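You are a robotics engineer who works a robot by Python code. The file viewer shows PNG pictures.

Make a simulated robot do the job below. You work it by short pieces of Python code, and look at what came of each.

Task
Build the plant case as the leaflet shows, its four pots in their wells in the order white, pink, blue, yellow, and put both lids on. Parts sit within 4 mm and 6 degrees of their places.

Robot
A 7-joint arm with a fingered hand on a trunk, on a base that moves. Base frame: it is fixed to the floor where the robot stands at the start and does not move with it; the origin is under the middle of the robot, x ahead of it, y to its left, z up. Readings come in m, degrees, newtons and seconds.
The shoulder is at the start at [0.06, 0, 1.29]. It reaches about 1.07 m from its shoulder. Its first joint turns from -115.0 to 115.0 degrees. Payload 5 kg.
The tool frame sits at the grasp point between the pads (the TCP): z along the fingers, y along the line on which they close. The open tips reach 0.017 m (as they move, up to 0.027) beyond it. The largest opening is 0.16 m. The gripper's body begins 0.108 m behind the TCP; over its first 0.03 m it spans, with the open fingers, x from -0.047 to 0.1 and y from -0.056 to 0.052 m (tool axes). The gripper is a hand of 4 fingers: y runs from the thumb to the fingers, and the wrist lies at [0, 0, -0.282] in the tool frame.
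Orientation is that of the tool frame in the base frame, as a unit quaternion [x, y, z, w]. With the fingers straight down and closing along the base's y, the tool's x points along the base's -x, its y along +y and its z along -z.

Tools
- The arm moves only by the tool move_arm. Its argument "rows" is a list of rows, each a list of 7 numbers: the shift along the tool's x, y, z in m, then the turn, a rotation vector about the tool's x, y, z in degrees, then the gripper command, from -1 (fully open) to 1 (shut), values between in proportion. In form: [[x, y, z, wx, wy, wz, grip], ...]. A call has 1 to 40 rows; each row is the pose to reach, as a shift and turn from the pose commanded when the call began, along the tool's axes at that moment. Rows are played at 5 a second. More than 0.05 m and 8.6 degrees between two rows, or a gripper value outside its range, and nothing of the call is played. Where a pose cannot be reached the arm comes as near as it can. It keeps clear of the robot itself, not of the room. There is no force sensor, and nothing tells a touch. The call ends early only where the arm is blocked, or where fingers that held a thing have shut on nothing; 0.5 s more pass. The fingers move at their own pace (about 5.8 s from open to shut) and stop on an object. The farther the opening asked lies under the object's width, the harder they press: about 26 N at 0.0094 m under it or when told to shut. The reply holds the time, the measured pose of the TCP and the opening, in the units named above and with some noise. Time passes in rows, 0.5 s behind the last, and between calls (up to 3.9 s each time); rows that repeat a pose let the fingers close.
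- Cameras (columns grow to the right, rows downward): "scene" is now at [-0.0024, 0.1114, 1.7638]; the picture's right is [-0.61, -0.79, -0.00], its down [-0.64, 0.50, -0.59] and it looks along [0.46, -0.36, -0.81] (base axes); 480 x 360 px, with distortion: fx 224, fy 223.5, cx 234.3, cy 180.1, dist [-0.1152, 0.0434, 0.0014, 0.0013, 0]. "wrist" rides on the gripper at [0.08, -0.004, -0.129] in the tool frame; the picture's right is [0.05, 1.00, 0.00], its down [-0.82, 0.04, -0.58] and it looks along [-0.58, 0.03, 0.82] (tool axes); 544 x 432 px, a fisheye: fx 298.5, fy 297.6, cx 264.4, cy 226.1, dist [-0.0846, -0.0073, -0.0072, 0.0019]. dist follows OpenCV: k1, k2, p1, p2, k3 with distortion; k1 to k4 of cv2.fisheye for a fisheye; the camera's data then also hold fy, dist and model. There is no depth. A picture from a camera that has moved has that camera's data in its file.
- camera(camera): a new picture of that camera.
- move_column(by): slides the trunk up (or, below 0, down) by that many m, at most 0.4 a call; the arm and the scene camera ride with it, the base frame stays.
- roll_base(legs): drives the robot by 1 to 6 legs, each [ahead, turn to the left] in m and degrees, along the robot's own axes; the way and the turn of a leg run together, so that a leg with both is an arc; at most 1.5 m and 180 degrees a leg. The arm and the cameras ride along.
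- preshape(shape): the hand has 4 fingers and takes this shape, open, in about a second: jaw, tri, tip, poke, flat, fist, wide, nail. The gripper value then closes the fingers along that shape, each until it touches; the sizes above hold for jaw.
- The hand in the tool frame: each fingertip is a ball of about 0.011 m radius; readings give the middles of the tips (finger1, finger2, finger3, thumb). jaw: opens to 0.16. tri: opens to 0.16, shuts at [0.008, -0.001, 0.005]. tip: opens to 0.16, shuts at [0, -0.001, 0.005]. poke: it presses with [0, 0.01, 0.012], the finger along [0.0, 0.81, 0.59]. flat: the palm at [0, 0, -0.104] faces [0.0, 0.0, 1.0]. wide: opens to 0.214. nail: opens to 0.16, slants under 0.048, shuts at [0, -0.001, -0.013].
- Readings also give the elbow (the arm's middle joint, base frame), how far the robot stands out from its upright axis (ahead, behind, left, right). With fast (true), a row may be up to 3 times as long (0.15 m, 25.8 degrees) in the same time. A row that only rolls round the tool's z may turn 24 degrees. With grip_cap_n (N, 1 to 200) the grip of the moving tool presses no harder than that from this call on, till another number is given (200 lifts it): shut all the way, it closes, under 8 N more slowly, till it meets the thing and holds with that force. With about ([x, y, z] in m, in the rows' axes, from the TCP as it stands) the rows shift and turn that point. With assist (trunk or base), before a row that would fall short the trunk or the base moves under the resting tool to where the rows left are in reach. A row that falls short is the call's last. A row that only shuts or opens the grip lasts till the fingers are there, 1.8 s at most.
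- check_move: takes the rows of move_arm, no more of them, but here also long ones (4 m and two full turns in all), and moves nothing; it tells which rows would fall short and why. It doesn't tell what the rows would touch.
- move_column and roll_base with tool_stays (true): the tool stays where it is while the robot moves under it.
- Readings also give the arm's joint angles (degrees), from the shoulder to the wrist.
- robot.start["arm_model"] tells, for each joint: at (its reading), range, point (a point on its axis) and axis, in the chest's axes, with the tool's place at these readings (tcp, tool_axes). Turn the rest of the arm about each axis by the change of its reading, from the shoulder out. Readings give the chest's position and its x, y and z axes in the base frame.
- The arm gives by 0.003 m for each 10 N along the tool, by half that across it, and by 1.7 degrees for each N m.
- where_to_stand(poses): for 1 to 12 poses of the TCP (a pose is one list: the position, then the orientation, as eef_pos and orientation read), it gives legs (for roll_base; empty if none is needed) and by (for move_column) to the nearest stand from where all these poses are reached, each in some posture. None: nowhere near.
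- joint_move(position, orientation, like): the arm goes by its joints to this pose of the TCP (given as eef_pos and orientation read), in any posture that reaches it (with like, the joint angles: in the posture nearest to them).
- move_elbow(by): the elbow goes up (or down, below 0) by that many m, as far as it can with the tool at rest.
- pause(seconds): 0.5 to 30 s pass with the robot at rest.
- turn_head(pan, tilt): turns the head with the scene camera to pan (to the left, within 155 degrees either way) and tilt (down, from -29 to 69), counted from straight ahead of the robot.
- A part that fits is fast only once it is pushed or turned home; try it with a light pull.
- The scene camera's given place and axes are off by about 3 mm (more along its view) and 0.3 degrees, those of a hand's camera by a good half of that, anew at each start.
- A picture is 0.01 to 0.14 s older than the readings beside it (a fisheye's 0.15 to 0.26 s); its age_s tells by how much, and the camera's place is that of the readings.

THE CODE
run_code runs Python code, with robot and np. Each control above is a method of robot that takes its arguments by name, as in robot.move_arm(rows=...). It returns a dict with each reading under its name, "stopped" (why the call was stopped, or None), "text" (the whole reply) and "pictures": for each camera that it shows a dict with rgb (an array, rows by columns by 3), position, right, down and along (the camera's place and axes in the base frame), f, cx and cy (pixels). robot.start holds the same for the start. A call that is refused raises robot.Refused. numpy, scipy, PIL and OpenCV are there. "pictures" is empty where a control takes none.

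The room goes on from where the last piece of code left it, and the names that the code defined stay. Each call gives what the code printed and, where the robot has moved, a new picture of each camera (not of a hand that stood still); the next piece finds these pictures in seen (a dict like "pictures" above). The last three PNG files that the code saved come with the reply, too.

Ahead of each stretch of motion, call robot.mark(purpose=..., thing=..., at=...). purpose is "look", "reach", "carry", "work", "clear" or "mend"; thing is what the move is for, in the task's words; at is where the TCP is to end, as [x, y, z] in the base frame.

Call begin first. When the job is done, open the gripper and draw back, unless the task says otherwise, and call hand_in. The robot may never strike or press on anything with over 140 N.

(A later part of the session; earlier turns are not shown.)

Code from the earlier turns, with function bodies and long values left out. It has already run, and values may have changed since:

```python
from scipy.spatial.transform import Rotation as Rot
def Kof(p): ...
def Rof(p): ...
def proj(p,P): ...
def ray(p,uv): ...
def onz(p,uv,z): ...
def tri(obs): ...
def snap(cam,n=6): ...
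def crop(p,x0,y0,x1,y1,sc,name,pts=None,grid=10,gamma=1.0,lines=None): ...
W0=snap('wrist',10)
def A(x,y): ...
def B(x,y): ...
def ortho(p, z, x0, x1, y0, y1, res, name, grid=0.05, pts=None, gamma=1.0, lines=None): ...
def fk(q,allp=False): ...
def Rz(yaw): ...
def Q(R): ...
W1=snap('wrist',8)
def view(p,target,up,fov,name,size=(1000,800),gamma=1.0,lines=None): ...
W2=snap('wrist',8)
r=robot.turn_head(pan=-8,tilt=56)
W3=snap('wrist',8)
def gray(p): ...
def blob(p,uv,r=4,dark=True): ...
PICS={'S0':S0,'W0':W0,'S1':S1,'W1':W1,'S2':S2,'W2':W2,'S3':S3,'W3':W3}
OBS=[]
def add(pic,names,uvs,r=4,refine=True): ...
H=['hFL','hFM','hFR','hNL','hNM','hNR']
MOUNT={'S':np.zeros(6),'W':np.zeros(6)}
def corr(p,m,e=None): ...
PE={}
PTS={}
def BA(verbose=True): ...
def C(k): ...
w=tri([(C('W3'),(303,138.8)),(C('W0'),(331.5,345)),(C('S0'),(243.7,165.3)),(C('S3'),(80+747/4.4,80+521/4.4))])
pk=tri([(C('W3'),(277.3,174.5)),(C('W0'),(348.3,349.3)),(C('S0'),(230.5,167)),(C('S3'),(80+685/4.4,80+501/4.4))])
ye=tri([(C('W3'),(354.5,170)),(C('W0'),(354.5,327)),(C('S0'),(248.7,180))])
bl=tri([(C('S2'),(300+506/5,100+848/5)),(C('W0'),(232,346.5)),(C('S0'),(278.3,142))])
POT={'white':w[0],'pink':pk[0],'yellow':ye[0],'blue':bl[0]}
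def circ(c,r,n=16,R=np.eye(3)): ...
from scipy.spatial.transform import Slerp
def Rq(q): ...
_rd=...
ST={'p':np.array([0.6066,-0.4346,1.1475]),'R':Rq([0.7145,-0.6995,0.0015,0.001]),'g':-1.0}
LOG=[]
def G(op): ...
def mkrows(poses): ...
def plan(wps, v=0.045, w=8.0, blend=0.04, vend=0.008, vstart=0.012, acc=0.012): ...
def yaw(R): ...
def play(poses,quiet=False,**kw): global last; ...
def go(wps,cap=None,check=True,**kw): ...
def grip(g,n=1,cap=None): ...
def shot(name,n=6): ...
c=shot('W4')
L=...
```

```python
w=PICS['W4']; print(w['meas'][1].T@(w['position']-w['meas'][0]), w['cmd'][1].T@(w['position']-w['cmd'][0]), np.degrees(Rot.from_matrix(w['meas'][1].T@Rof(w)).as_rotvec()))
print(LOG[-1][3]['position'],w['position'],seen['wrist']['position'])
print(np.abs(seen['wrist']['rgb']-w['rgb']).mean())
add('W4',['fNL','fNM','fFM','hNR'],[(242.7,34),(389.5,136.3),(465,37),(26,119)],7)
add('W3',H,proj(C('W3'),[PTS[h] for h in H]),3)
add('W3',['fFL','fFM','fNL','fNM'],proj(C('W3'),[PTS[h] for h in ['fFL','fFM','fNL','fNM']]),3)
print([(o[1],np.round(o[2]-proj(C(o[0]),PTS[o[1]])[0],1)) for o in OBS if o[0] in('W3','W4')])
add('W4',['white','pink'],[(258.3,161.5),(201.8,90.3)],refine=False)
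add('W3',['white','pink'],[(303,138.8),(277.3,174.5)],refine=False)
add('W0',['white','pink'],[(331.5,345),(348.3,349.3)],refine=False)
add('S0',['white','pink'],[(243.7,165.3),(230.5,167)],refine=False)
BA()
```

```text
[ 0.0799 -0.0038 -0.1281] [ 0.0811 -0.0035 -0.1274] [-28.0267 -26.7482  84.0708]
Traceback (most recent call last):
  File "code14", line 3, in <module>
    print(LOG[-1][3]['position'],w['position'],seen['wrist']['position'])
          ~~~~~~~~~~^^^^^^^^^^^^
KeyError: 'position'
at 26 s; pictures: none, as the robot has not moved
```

```python
print(w['position'],seen['wrist']['position'],last.keys())
print(np.abs(seen['wrist']['rgb']-w['rgb']).mean())
add('W4',['fNL','fNM','fFM','hNR'],[(242.7,34),(389.5,136.3),(465,37),(26,119)],7)
add('W3',H,proj(C('W3'),[PTS[h] for h in H]),3)
add('W3',['fFL','fFM','fNL','fNM'],proj(C('W3'),[PTS[h] for h in ['fFL','fFM','fNL','fNM']]),3)
print([(o[1],np.round(o[2]-proj(C(o[0]),PTS[o[1]])[0],1)) for o in OBS if o[0] in('W3','W4')])
add('W4',['white','pink'],[(258.3,161.5),(201.8,90.3)],refine=False)
add('W3',['white','pink'],[(303,138.8),(277.3,174.5)],refine=False)
add('W0',['white','pink'],[(331.5,345),(348.3,349.3)],refine=False)
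add('S0',['white','pink'],[(243.7,165.3),(230.5,167)],refine=False)
BA()
```

```text
[ 0.6232 -0.3471  1.0674] [ 0.6232 -0.3471  1.0674] dict_keys(['stopped', 'text', 't', 'eef_pos', 'orientation', 'finger_gap', 'shape', 'fingertips', 'joint angles', 'elbow', "joints allow a turn about the tool's z of", 'trunk travel left (down, up)', 'robot x, y, heading', 'stands out', 'chest position', 'chest axes', 'head pan, tilt', 'pictures'])
8.752824
[('fNL', array([-4.9,  3.9])), ('fNM', array([-3.3,  4. ])), ('fFM', array([-1.1,  2.4])), ('hNR', array([-4.3,  4.8])), ('hFL', array([-1.2,  0.3])), ('hFM', array([-1.2,  0.3])), ('hFR', array([-1.3,  0.8])), ('hNL', array([-1.1,  0.3])), ('hNM', array([-1.3,  0.7])), ('hNR', array([-1.1,  0.8])), ('fFL', array([-1.6,  1.3])), ('fFM', array([-1.7,  1.1])), ('fNL', array([-1.4,  1. ])), ('fNM', array([-1.7,  1. ]))]
cost 41.612457664693814 dof 80
S [ 1.0602  2.2344 -2.8508] [-0.3586  0.199   0.1224]
W [ 0.4085  0.1113 -0.3754] [-0.0726  0.2898  0.1855]
S0 [0.01 0.01 0.01] [-0.   -0.    0.01]
S2 [-0.1  -0.02 -0.06] [-0.01  0.06 -0.01]
S3 [-0.   -0.11  0.04] [-0.05 -0.01 -0.02]
W0 [-0.08  0.06 -0.05] [0.01 0.03 0.03]
W1 [-0.02 -0.32  0.25] [-0.05  0.02 -0.08]
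W2 [0.54 0.78 0.12] [ 0.1  -0.11  0.  ]
W3 [-0.42 -0.34 -0.08] [0.   0.09 0.02]
W4 [ 0.07 -0.06 -0.22] [-0.05 -0.03  0.02]
fFL [ 0.7633 -0.3417  0.8573]
fFM [ 0.751  -0.4768  0.8577]
fFR [ 0.7417 -0.6142  0.8521]
fNL [ 0.628  -0.3291  0.8567]
fNM [ 0.6157 -0.4647  0.8574]
fNR [ 0.6061 -0.6017  0.853 ]
hFL [0.6504 0.1184 0.8486]
hFM [ 0.6385 -0.0159  0.8481]
hFR [ 0.6263 -0.1506  0.8474]
hNL [0.5155 0.1301 0.8484]
hNM [ 0.5036 -0.004   0.8479]
hNR [ 0.4913 -0.1388  0.848 ]
pink [ 0.5784 -0.3238  0.8652]
white [ 0.5465 -0.3843  0.8642]
at 26 s; pictures: none, as the robot has not moved
```

```python
TC=np.array([0.080,-0.0044,-0.129]); RC=Rot.from_rotvec(np.radians([-28.09,-26.72,84.056])).as_matrix()
for k,(p_,q_,w_) in zip(['W0','W1','W2','W3'],_rd): PICS[k]['meas']=(np.array(p_),Rq(q_))
PICS['W3']['meas']=(np.array([0.60655,-0.43465,1.14755]),Rq([0.7145,-0.6995,0.0015,0.001]))
def fixpose(w):
    if 'raw' not in w: w['raw']=(w['position'].copy(),Rof(w))
    Rt=Rot.from_matrix([w['meas'][1],w['raw'][1]@RC.T]).mean().as_matrix()
    w['tool']=(w['meas'][0],Rt)
    w['position']=w['meas'][0]+Rt@TC; w['right'],w['down'],w['along']=(Rt@RC).T
for k in PICS:
    if k[0]=='W': fixpose(PICS[k])
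def shot(name,n=6):
    w=PICS[name]=snap('wrist' if name[0]=='W' else 'scene',n); w['cmd']=(ST['p'].copy(),ST['R'].copy()); w['meas']=(np.array(last['eef_pos']),Rq(last['orientation'])); w['tips']=last['fingertips']
    if name[0]=='W': fixpose(w)
    return C(name)
BA()
print(last["joints allow a turn about the tool's z of"])
w=PICS['W4']; L=[]
for t in w['tips']:
    P=w['tool'][0]+w['tool'][1]@np.array(t); a=P-w['position']; a/=np.linalg.norm(a); e1=np.cross(a,[1,0,0]); e1/=np.linalg.norm(e1)
    L+=circ(P,0.011,16,np.c_[e1,np.cross(a,e1),a])
crop(corr(w,MOUNT['W']),120,100,420,300,4.5,'a.png',lines=L)
```

```text
cost 36.57856341672994 dof 80
S [ 0.8884  1.8895 -2.6676] [-0.3617  0.1929  0.1553]
W [ 0.0525  0.1509 -0.0983] [-0.0746  0.2584  0.256 ]
S0 [-0.    0.03  0.01] [0.   0.   0.01]
S2 [-0.07 -0.   -0.04] [-0.    0.04 -0.  ]
S3 [-0.01 -0.1   0.03] [-0.04 -0.   -0.03]
W0 [-0.11  0.19 -0.03] [0.04 0.03 0.08]
W1 [-0.37 -0.38  0.24] [-0.07  0.08 -0.08]
W2 [0.23 0.36 0.15] [ 0.06 -0.04 -0.01]
W3 [ 0.41  0.03 -0.05] [ 0.04 -0.07  0.  ]
W4 [-0.07 -0.12 -0.3 ] [-0.06 -0.02 -0.01]
fFL [ 0.7623 -0.3413  0.8584]
fFM [ 0.7498 -0.4762  0.859 ]
fFR [ 0.7412 -0.6135  0.8527]
fNL [ 0.6274 -0.3287  0.8578]
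fNM [ 0.6149 -0.4639  0.8587]
fNR [ 0.6058 -0.6011  0.8534]
hFL [0.6507 0.1185 0.8491]
hFM [ 0.6386 -0.0157  0.8487]
hFR [ 0.6262 -0.1503  0.8482]
hNL [0.516  0.1304 0.8489]
hNM [ 0.5038 -0.0036  0.8484]
hNR [ 0.4913 -0.1384  0.8489]
pink [ 0.5779 -0.3232  0.8661]
white [ 0.5458 -0.3836  0.8651]
[190.0, -280.0]
at 26 s; pictures: a.png
```

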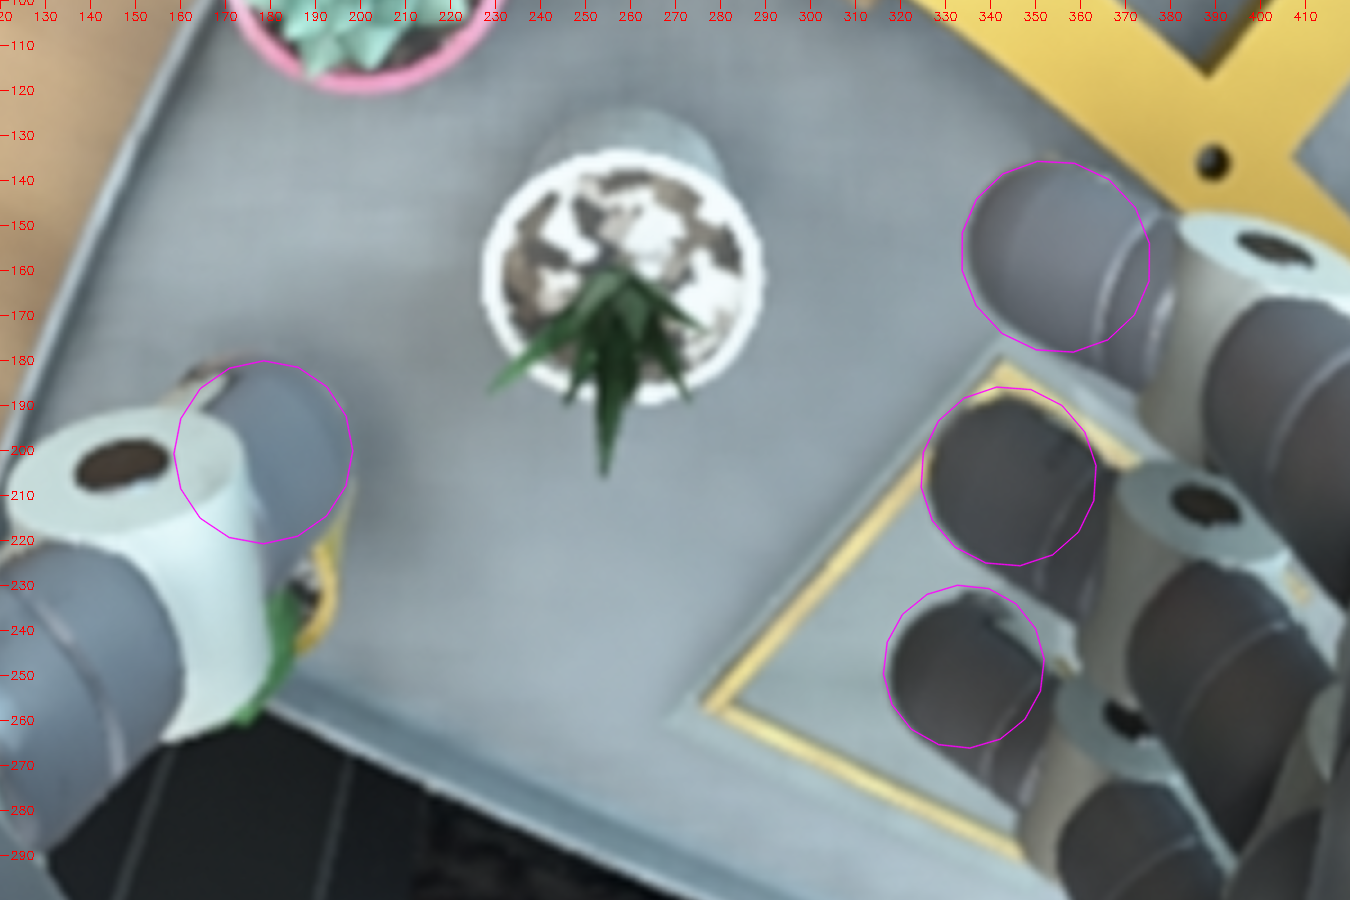

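```python
go([([0.5455,-0.3845,0.8625],Rz(25),G(0.062))])
grip(1,1,cap=12)
c=shot('W5'); print(last['text'])
crop(c,120,80,420,320,4,'a.png')
```

```text
t 27.8 pos [0.5464, -0.3846, 0.8606] err mm [ 0.9 -0.1 -1.9] deg [ 0.14 -0.09 -0.04] gap 0.0621 q [13.0, 49.2, 14.4, 121.2, -50.3, 17.2, 103.3]
t 30.8 pos [0.5463, -0.3844, 0.8607] err mm [ 0.8  0.1 -1.8] deg [ 0.14 -0.09  0.07] gap 0.0243 q [12.9, 49.2, 14.3, 121.2, -50.3, 17.1, 103.4]
tips [[0.0306, 0.0071, 0.0042], [-0.0003, 0.031, 0.0075], [-0.0297, 0.0073, 0.0057], [0.0002, -0.0296, 0.0041]]
t: 30.8
eef_pos: [0.5463, -0.3844, 0.8607]
orientation: [0.976, 0.217, 0.001, -0.001]
finger_gap: 0.0243
shape: jaw
fingertips: [[0.0306, 0.0071, 0.0042], [-0.0003, 0.031, 0.0075], [-0.0297, 0.0073, 0.0057], [0.0002, -0.0296, 0.0041]]
joint angles: [12.9, 49.2, 14.3, 121.2, -50.3, 17.1, 103.4]
elbow: [0.4362, -0.455, 1.5159]
joints allow a turn about the tool's z of: [180.0, -290.0]
trunk travel left (down, up): [-0.9, 0.09]
robot x, y, heading: [0.062, -0.3986, 1.3]
stands out: [0.586, 0.302, 0.345, 0.345]
chest position: [0.0601, -0.3985, 1.2903]
chest axes: [[0.9998, 0.0191, -0.0001], [-0.0191, 0.9998, -0.0001], [0.0001, 0.0001, 1.0]]
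head pan, tilt: [-7.9, 56.0]
at 31 s; pictures: scene, wrist, a.png
```

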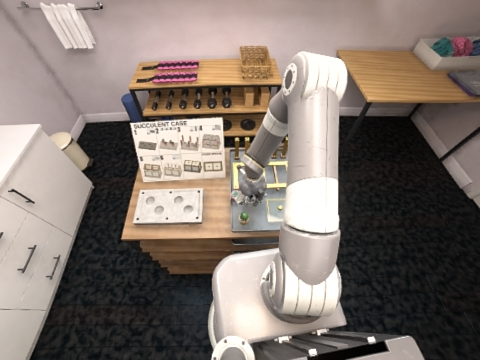

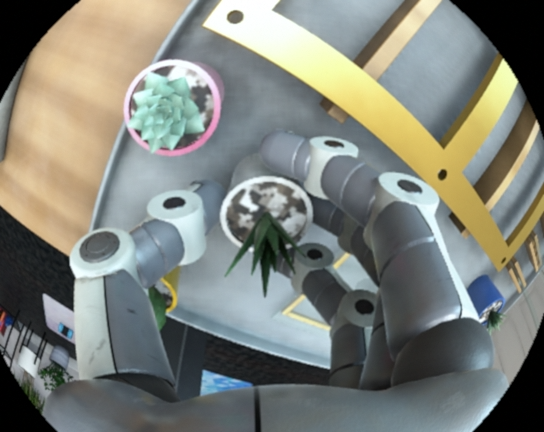

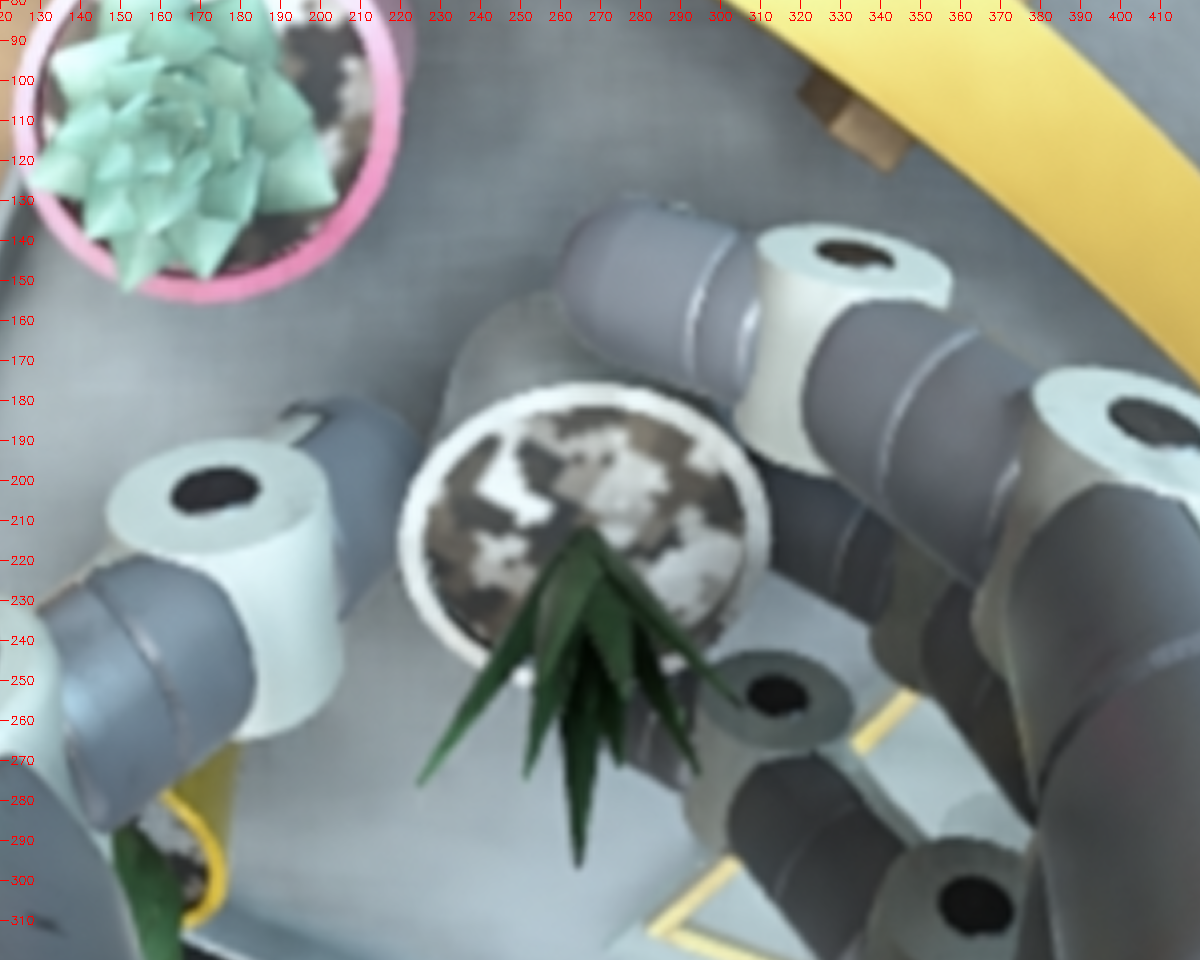

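```python
add('W5',['fNL','fNM'],[(235,17),(442,174)],11)
add('W5',['fNR'],[(503,260)],3)
NOM=np.array([[.5,1],[.5,0],[.5,-1],[-.5,1],[-.5,0],[-.5,-1]])
def plate(P=None,idx=range(6)):
    P=np.array([PTS[h] for h in H]) if P is None else np.array(P); N=NOM[list(idx)]
    zc=P[:,0]+1j*P[:,1]; n=N[:,0]+1j*N[:,1]; a=np.vdot(n-n.mean(),zc-zc.mean())/np.vdot(n-n.mean(),n-n.mean()); c0=zc.mean()-a*n.mean()
    return dict(c=np.array([c0.real,c0.imag]),th=np.degrees(np.angle(a)),pitch=abs(a),z=P[:,2].mean())
def pl(PL,u,v,z):
    t=np.radians(PL['th']); return np.array([PL['c'][0]+u*np.cos(t)-v*np.sin(t),PL['c'][1]+u*np.sin(t)+v*np.cos(t),z])
BA(False); PL=plate(); print(PL,MOUNT['W'][:3]*1000,np.degrees(MOUNT['W'][3:]),PTS['white'],PTS['fNL'])
WELL={'white':(0.025,0.0927),'pink':(-0.025,0.0427),'blue':(0.025,-0.0427),'yellow':(-0.025,-0.0927)}
T=pl(PL,*WELL['white'],0.915)
robot.mark(purpose='carry',thing='white pot',at=[T[0],T[1],0.875])
go([([0.5455,-0.3845,0.975],None),([T[0],T[1],0.975],Rz(35)),(T,Rz(35))],blend=[0.05,0.04])
c=shot('W6'); print(last['fingertips'])
L=[]
for k in WELL: L+=circ(pl(PL,*WELL[k],PL['z']),0.0215)
crop(c,60,0,500,330,3.2,'a.png',lines=L,pts=[PTS[h] for h in H],grid=20)
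```

```text
{'c': array([ 0.5709, -0.0099]), 'th': np.float64(-5.182027039084589), 'pitch': np.float64(0.13500990899670814), 'z': np.float64(0.8488537645996446)} [ 0.4453  0.0786 -0.0799] [-0.0859  0.2376  0.2525] [ 0.5456 -0.3836  0.8652] [ 0.627  -0.3287  0.8579]
t 34.6 pos [0.6062, 0.0801, 0.914] err mm [ 2.1 -0.  -1. ] deg [ 0.21 -0.29  0.02] gap 0.023 q [-27.4, 66.4, 28.2, 69.7, -49.8, 60.3, 101.7]
[[0.0301, 0.0044, 0.0049], [-0.0003, 0.031, 0.0075], [-0.0297, 0.0073, 0.0057], [0.0002, -0.0296, 0.0041]]
at 35 s; pictures: scene, wrist, a.png
```

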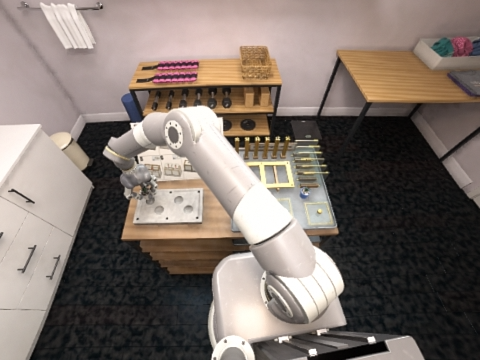

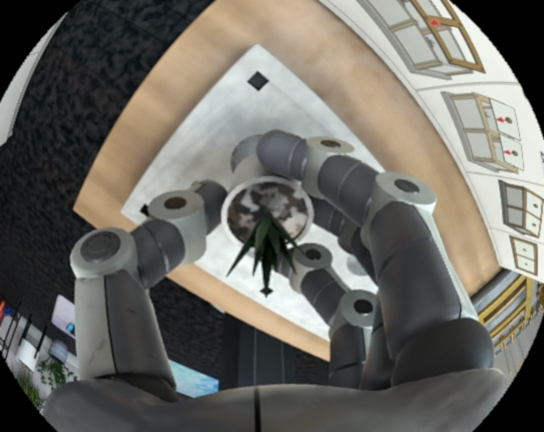

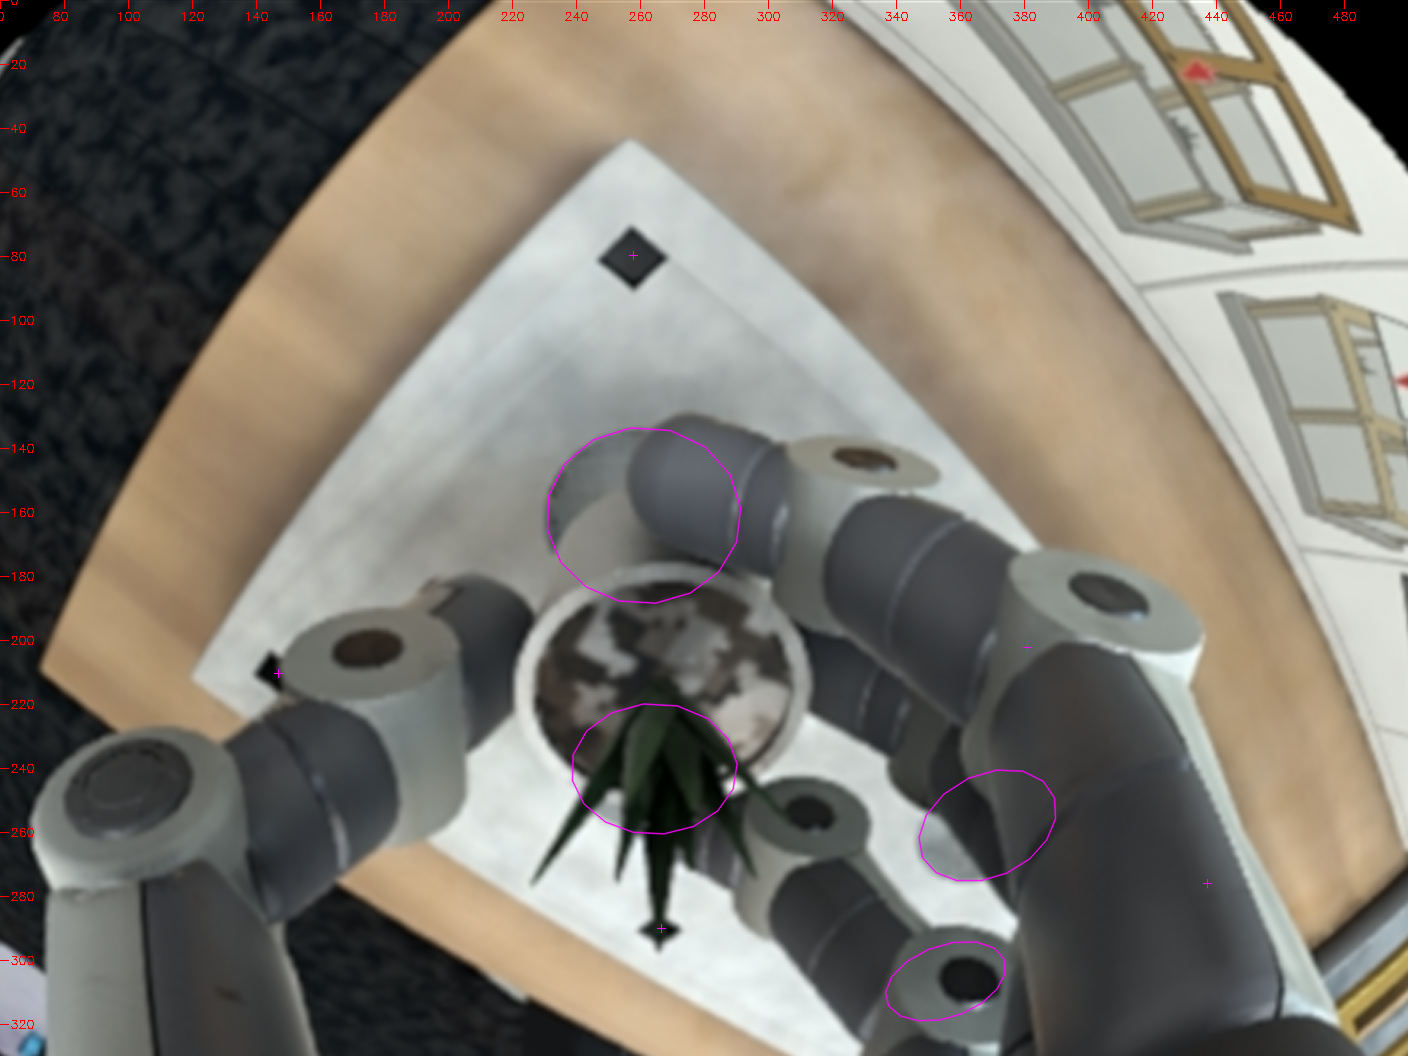

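```python
add('W6',['hFL'],[(257.7,80.7)],13); add('W6',['hNM'],[(266,290.7)],refine=False)
for k,uv in [('W2',(306,341.5)),('W1',(338,231)),('W6',(72.5,209.5))]: add(k,['tabNL'],[uv],refine=False)
BA(False); PL=plate(); print(PL,PTS['tabNL'],PTS['white'])
def toolcam(w):
    q=dict(w); q['position']=TC.copy(); q['right'],q['down'],q['along']=RC.T; return corr(q,MOUNT['W'])
tc=toolcam(PICS['W6'])
rim=onz(tc,[(220.3,215),(313.3,213),(266,175.6),(232,188),(301,188.5)],-0.0045); print(rim)
def fitc(P):
    P=np.array(P)[:,:2]; a=np.linalg.lstsq(np.c_[2*P,np.ones(len(P))],(P**2).sum(1),rcond=None)[0]; return a[:2],np.sqrt(a[2]+a[:2]@a[:2])
cc,rr=fitc(rim); print(cc,rr)
crop(toolcam(PICS['W5']),200,120,340,270,7,'a.png',lines=circ([*cc,-0.0045],rr,32)+circ([*cc,0.0355],0.018,32))
def stretch(p,lo,hi):
    q=dict(p); q['rgb']=np.clip((p['rgb']-lo)*255/(hi-lo),0,255); return q
crop(stretch(C('W2'),150,255),220,230,330,345,10,'b.png')
crop(stretch(C('W3'),150,255),220,230,330,345,10,'c.png',lines=circ(pl(PL,*WELL['yellow'],PL['z']),0.0215)+circ(pl(PL,*WELL['yellow'],PL['z']-0.014),0.0215))
```

```text
{'c': array([ 0.5706, -0.01  ]), 'th': np.float64(-5.175877709012525), 'pitch': np.float64(0.13489890034445257), 'z': np.float64(0.8492004322223002)} [0.437  0.2076 0.8194] [ 0.5456 -0.3836  0.8653]
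[[-0.0023 -0.0213 -0.0045]
 [ 0.0011  0.0254 -0.0045]
 [ 0.0205  0.0005 -0.0045]
 [ 0.0133 -0.0152 -0.0045]
 [ 0.0147  0.0175 -0.0045]]
[-0.0029  0.0021] 0.023508714916401868
at 35 s; pictures: a.png, b.png, c.png
```

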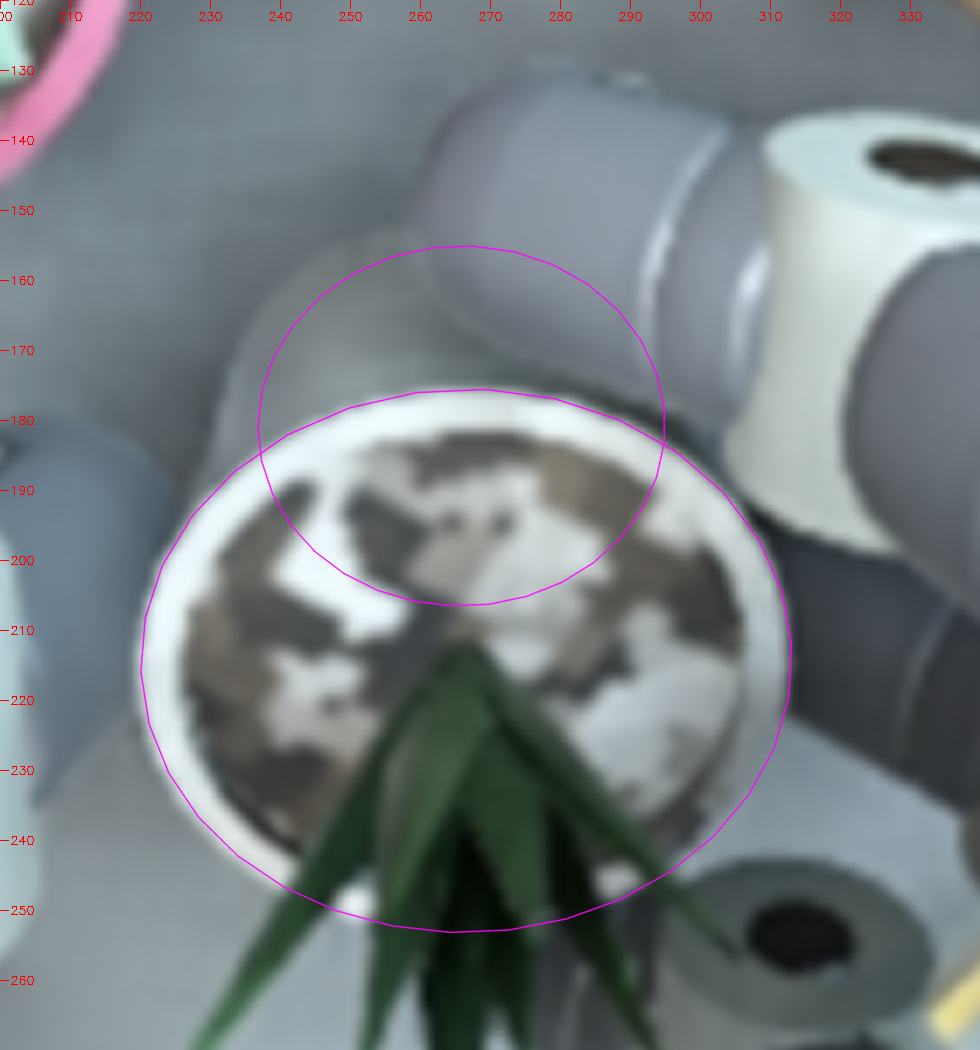

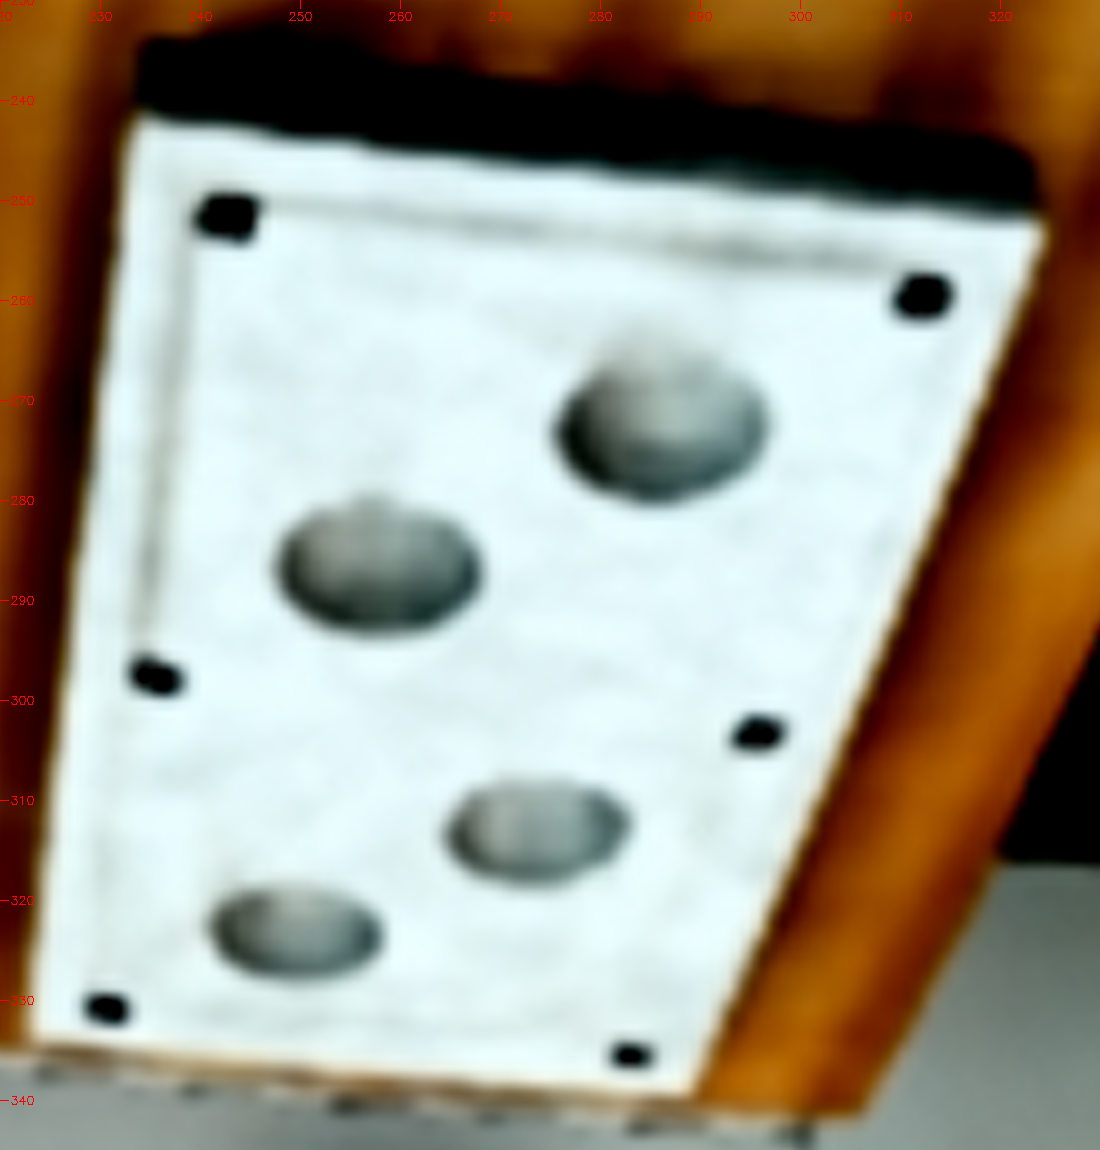

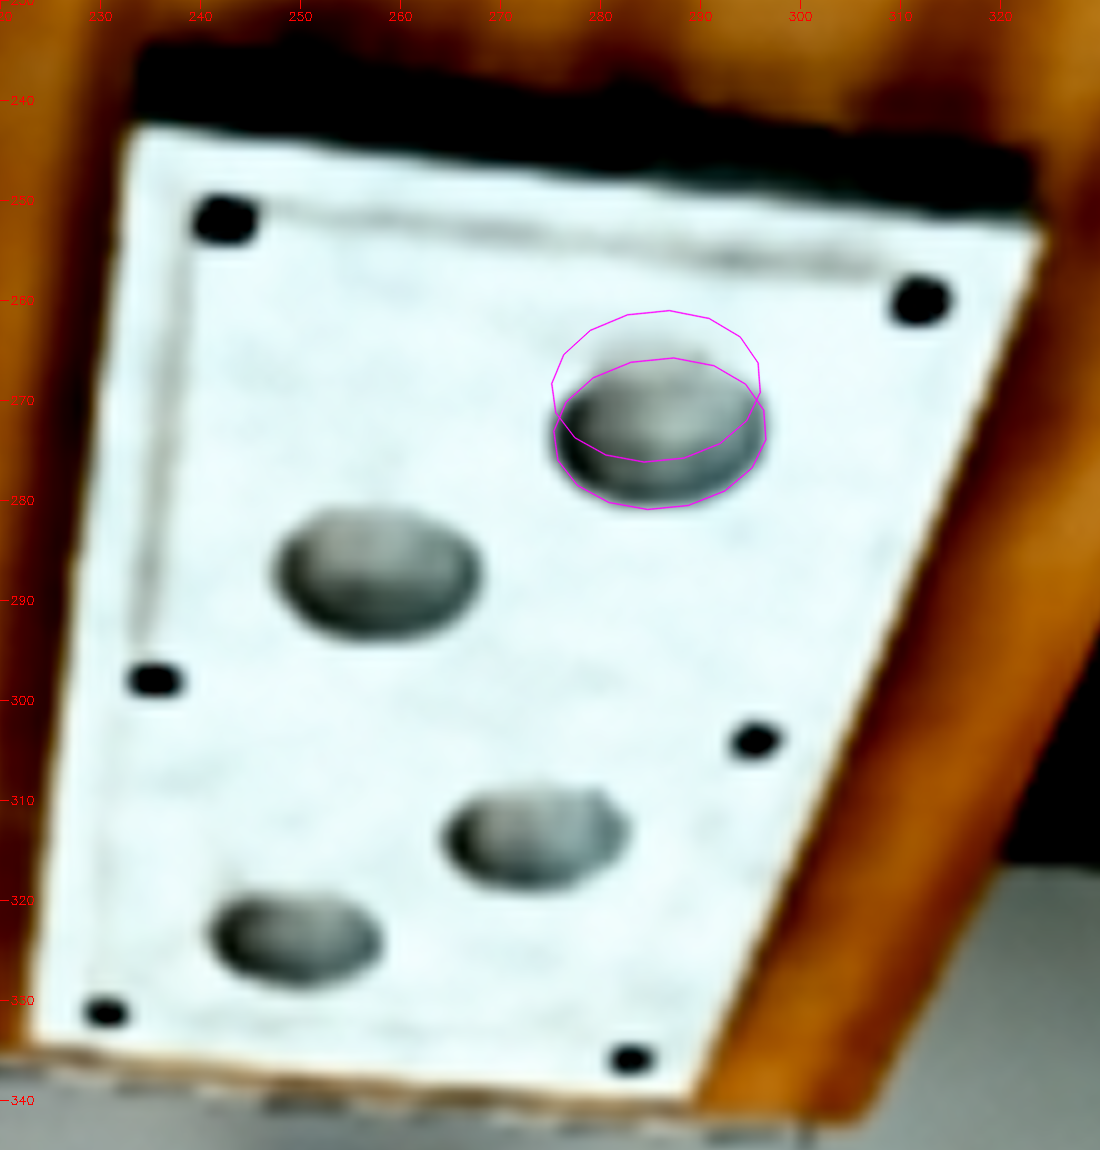

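```python
def unit(v): v=np.array(v,float); return v/np.linalg.norm(v)
def align(a,b):
    a=unit(a); b=unit(b); v=np.cross(a,b); n=np.linalg.norm(v)
    return np.eye(3) if n<1e-9 else Rot.from_rotvec(v/n*np.arctan2(n,a@b)).as_matrix()
def toolpose(k):
    w=PICS[k]; p,R=w['tool']; e=PE.get(k)
    if e is None: return p,R
    Re=Rot.from_rotvec(e[3:]).as_matrix(); return w['position']+e[:3]+Re@(p-w['position']),Re@R
def comp(k,p,R):
    pt,Rt=toolpose(k); pc,Rc=PICS[k]['cmd']; return np.array(p)-(pt-pc),(Rt@Rc.T).T@R
R=Rz(35)@align([0.001,-0.0023,0.04],[0,0,1]); p=pl(PL,*WELL['white'],0.835)-R@np.array([-0.0018,-0.0002,0.036])
pc,Rc=comp('W6',p,R); print(p,pc)
go([(pc+[0,0,0.022],Rc),(pc,Rc)],blend=0.01,vend=0.004,acc=0.004)
c=shot('W7'); crop(c,120,40,420,300,4,'a.png',lines=circ(pl(PL,*WELL['white'],PL['z']),0.0215),grid=20); print(last['fingertips'])
```

```text
[0.605  0.0831 0.8709] [0.6028 0.0832 0.872 ]
t 36.1 pos [0.6027, 0.0827, 0.8722] err mm [-0.1 -0.5  0.2] deg [ 0.24  0.07 -0.  ] gap 0.0232 q [-31.7, 72.2, 25.1, 63.2, -51.0, 63.0, 101.6]
[[0.0294, 0.004, 0.0039], [-0.0006, 0.0309, 0.0059], [-0.0298, 0.0062, 0.0049], [-0.0001, -0.0283, 0.0027]]
at 36 s; pictures: scene, wrist, a.png
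```

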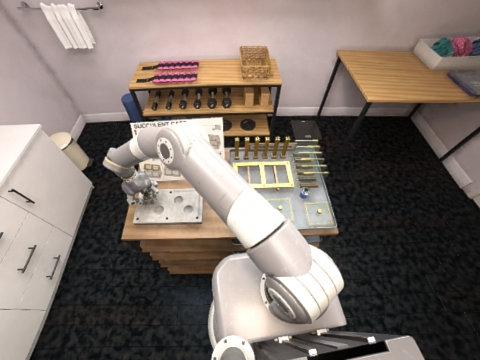

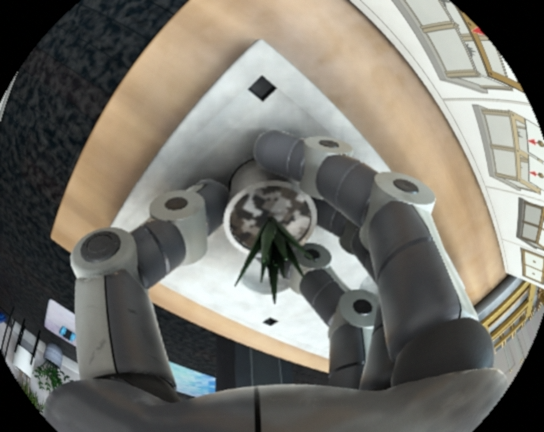

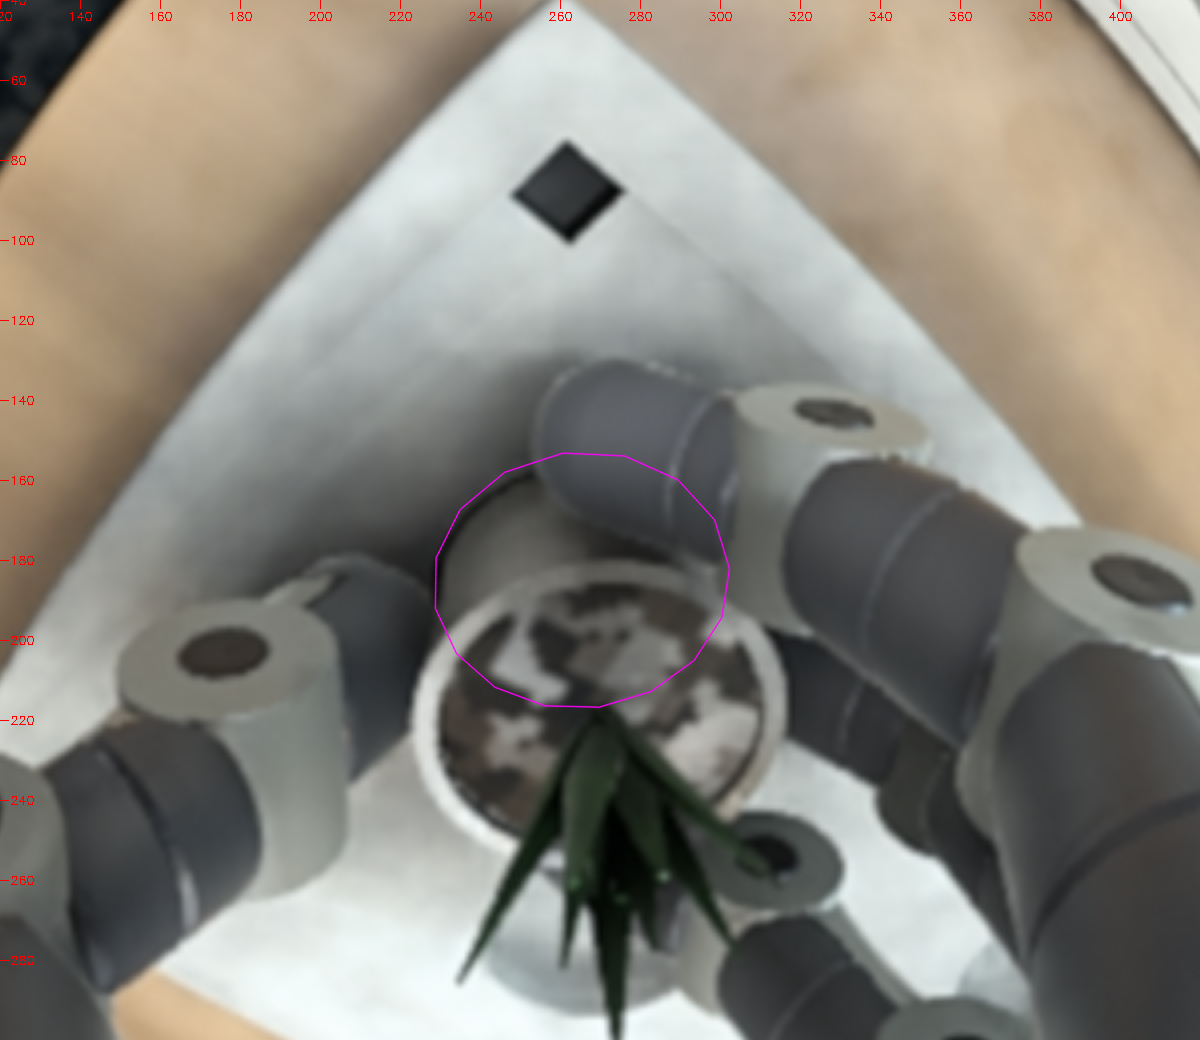

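```python
robot.mark(purpose='clear',thing='white pot',at=list(ST['p']+[0,0,0.1]))
grip(G(0.064))
c=shot('W8'); crop(c,120,40,420,300,4,'a.png',lines=circ(pl(PL,*WELL['white'],PL['z']),0.0215)+circ(pl(PL,*WELL['white'],0.879),0.0235),pts=[PTS[h] for h in H],grid=20)
P=PTS['pink']
robot.mark(purpose='reach',thing='pink pot',at=[P[0],P[1],0.862])
go([(ST['p']+[0,0,0.125],None),([P[0],P[1],0.985],Rz(-35)),([P[0],P[1],0.915],Rz(-35))],blend=[0.04,0.04])
c=shot('W9'); crop(c,100,0,500,300,3.4,'b.png',lines=circ(P,0.0235),pts=[PTS[h] for h in ['fNL','fNM','fFL']],grid=20)
```

```text
t 37.6 pos [0.6043, 0.0835, 0.8712] err mm [ 1.5  0.3 -0.8] deg [ 0.27 -0.04  0.  ] gap 0.0657 q [-31.7, 72.2, 25.1, 63.1, -51.0, 63.1, 101.6]
tips [[0.0307, 0.0428, 0.0064], [0.0006, 0.0445, 0.0057], [-0.0298, 0.0426, 0.0059], [0.0002, -0.0451, 0.0035]]
t 41.3 pos [0.5792, -0.3246, 0.9158] err mm [ 1.6 -1.4  0.8] deg [ 0.11 -0.03  0.09] gap 0.0649 q [4.0, 43.1, 13.6, 117.3, -31.4, 25.7, 148.7]
at 41 s; pictures: scene, wrist, a.png, b.png
```

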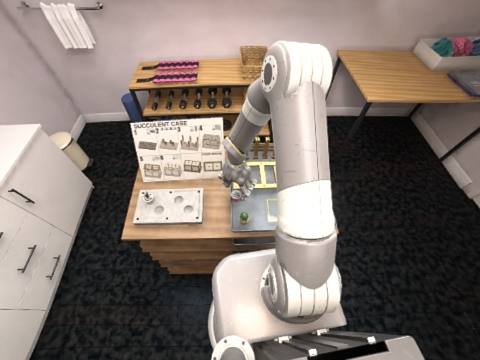

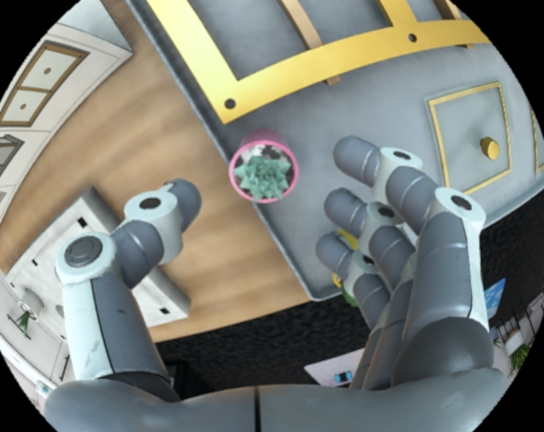

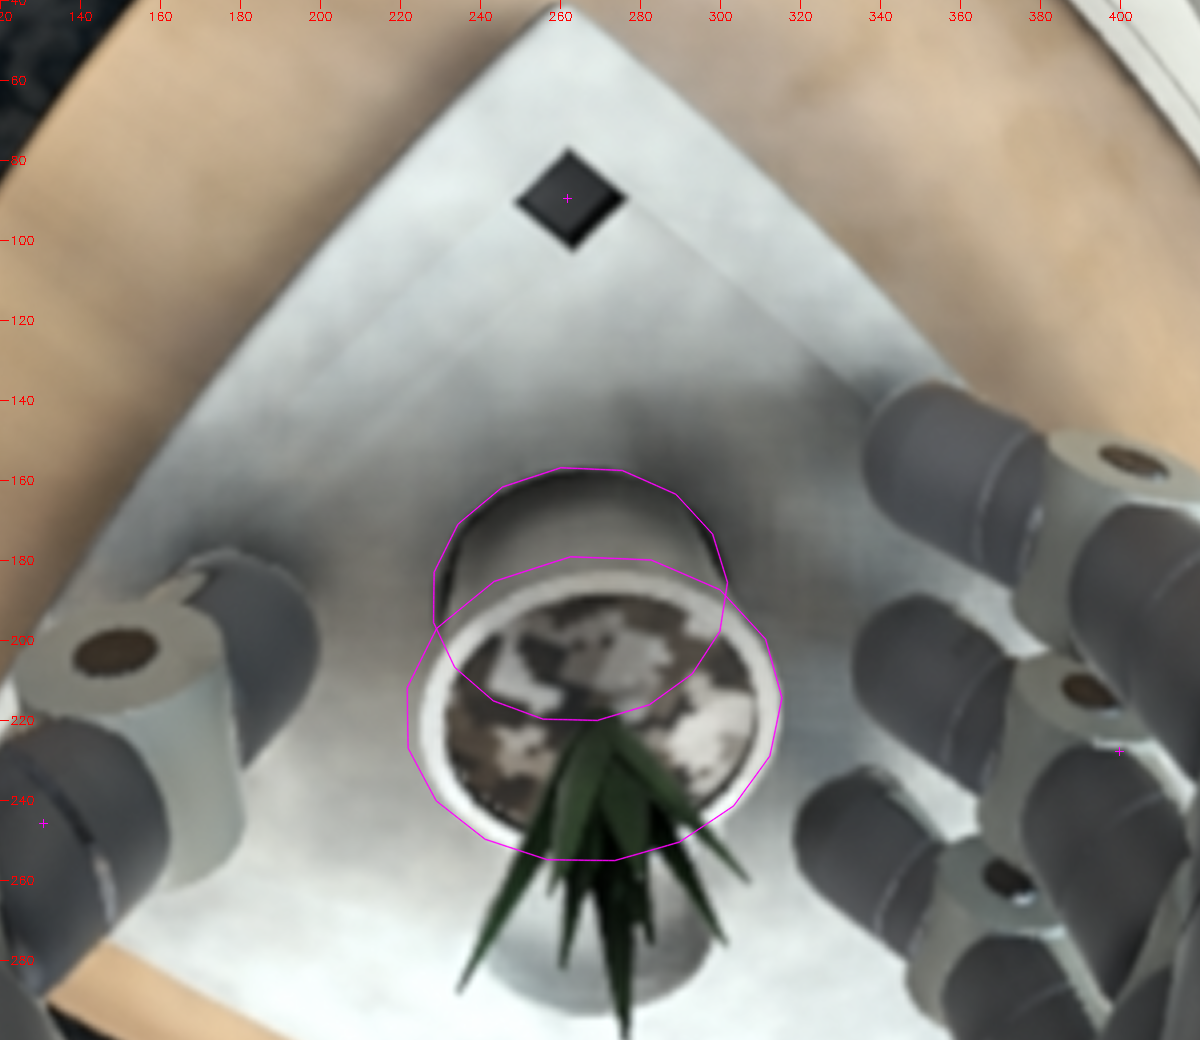

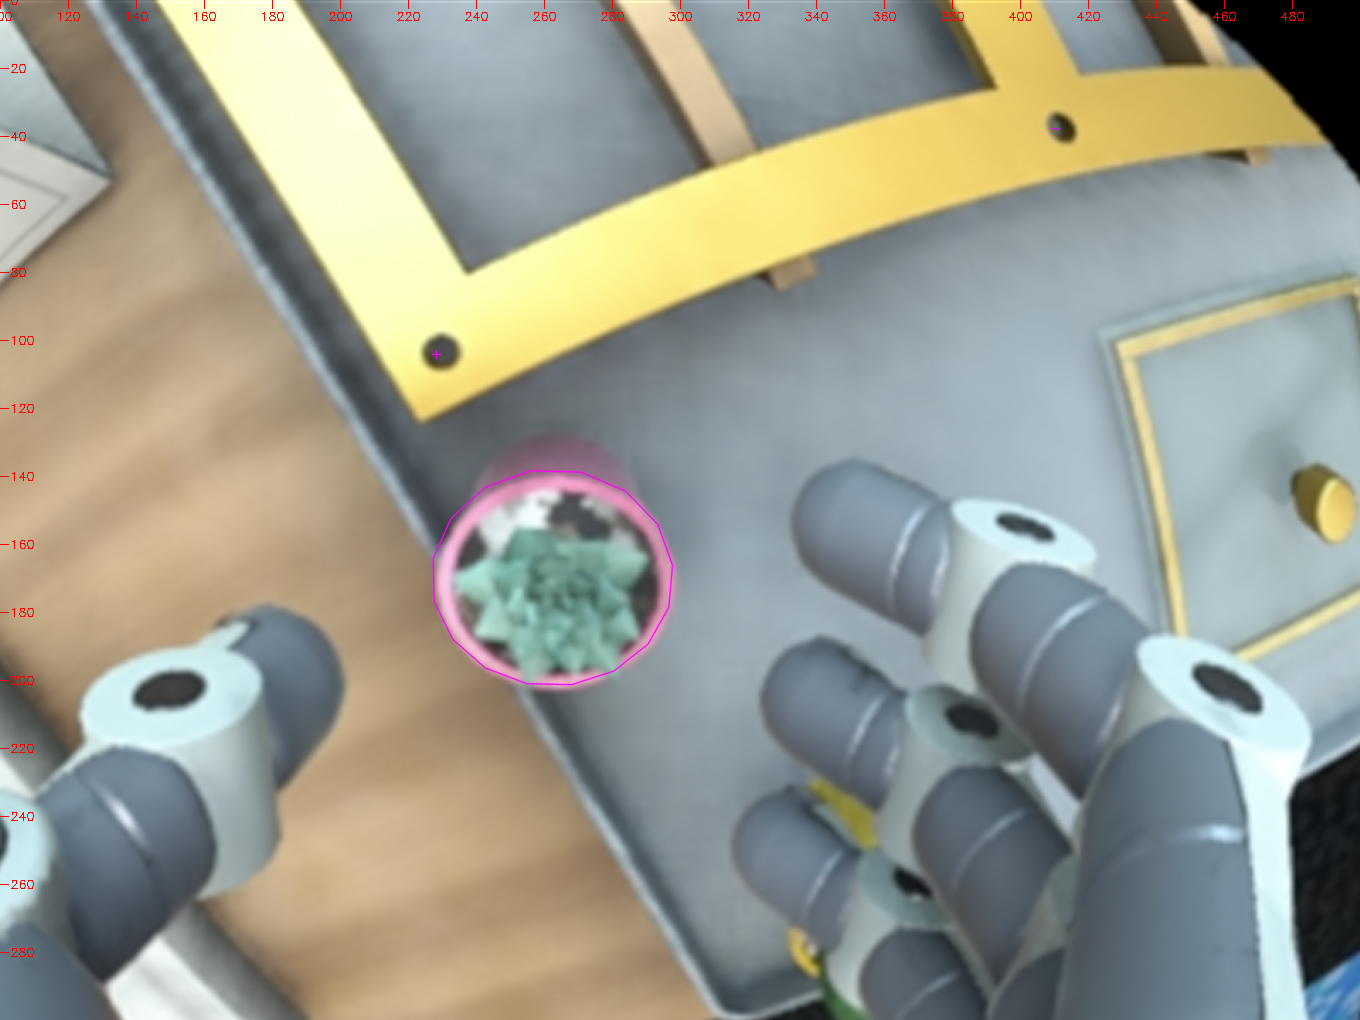

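```python
add('W8',['hFL'],[(262.7,90)],18); add('W8',['hNM'],[(270,322)],9)
add('W9',['fNL','fNM'],[(229.7,103.5),(412.3,37.6)],7); add('W9',['pink'],[(263.3,170.3)],refine=False); add('W9',['hNR','hFR','hFM'],[(165,311),(82,222),(34,262)],5)
BA(False); PL=plate(); P=PTS['pink']; print(P,PL)
R=Rz(-45); pc,Rc=comp('W9',[P[0],P[1],0.862],R)
go([(pc+[0,0,0.02],Rc),(pc,Rc,G(0.06))],blend=0.01)
r=grip(1,1,cap=10); zp=r['eef_pos'][2]
c=shot('W10')
T=pl(PL,*WELL['pink'],0.905)
robot.mark(purpose='carry',thing='pink pot',at=[T[0],T[1],0.876])
go([(pc+[0,0,0.035],Rc),(pc+[0,0,0.095],None),([T[0],T[1],0.957],Rz(38)),(T,Rz(38))],blend=[0,0.05,0.03])
c=shot('W11'); print(last['fingertips'])
L=[]
for k in WELL: L+=circ(pl(PL,*WELL[k],PL['z']),0.0215)
crop(c,60,0,500,330,3.2,'a.png',lines=L,pts=[PTS[h] for h in H],grid=20)
crop(toolcam(PICS['W11']),200,120,340,270,7,'b.png',lines=circ([-0.001,0.001,zp-0.8655],0.023,32)+circ([-0.001,0.001,zp-0.824],0.0185,32))
```

```text
[ 0.5775 -0.3233  0.8661] {'c': array([ 0.5704, -0.0103]), 'th': np.float64(-5.197457056925419), 'pitch': np.float64(0.1347556911276087), 'z': np.float64(0.8497289815761313)}
t 42.6 pos [0.578, -0.3224, 0.8613] err mm [ 2.   0.2 -0.8] deg [0.25 0.09 0.22] gap 0.0598 q [-3.2, 49.8, 5.4, 114.8, -19.2, 18.6, 152.0]
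t 45.5 pos [0.578, -0.3224, 0.8613] err mm [ 2.   0.2 -0.8] deg [ 0.16 -0.13  0.22] gap 0.0269 q [-3.2, 49.8, 5.4, 114.8, -19.3, 18.5, 152.1]
tips [[0.0295, 0.0079, 0.0048], [0.0, 0.0312, 0.0064], [-0.0306, 0.0071, 0.0043], [0.0002, -0.0322, 0.0039]]
t 49.0 pos [0.5494, 0.0352, 0.9052] err mm [-0.   0.7  0.2] deg [ 0.18 -0.18 -0.08] gap 0.0242 q [-28.1, 57.9, 22.9, 87.9, -43.0, 46.8, 105.9]
[[0.0302, 0.0058, 0.0051], [-0.0004, 0.0314, 0.0063], [-0.0302, 0.0051, 0.006], [-0.0002, -0.0308, 0.0035]]
at 49 s; pictures: scene, wrist, a.png, b.png
```

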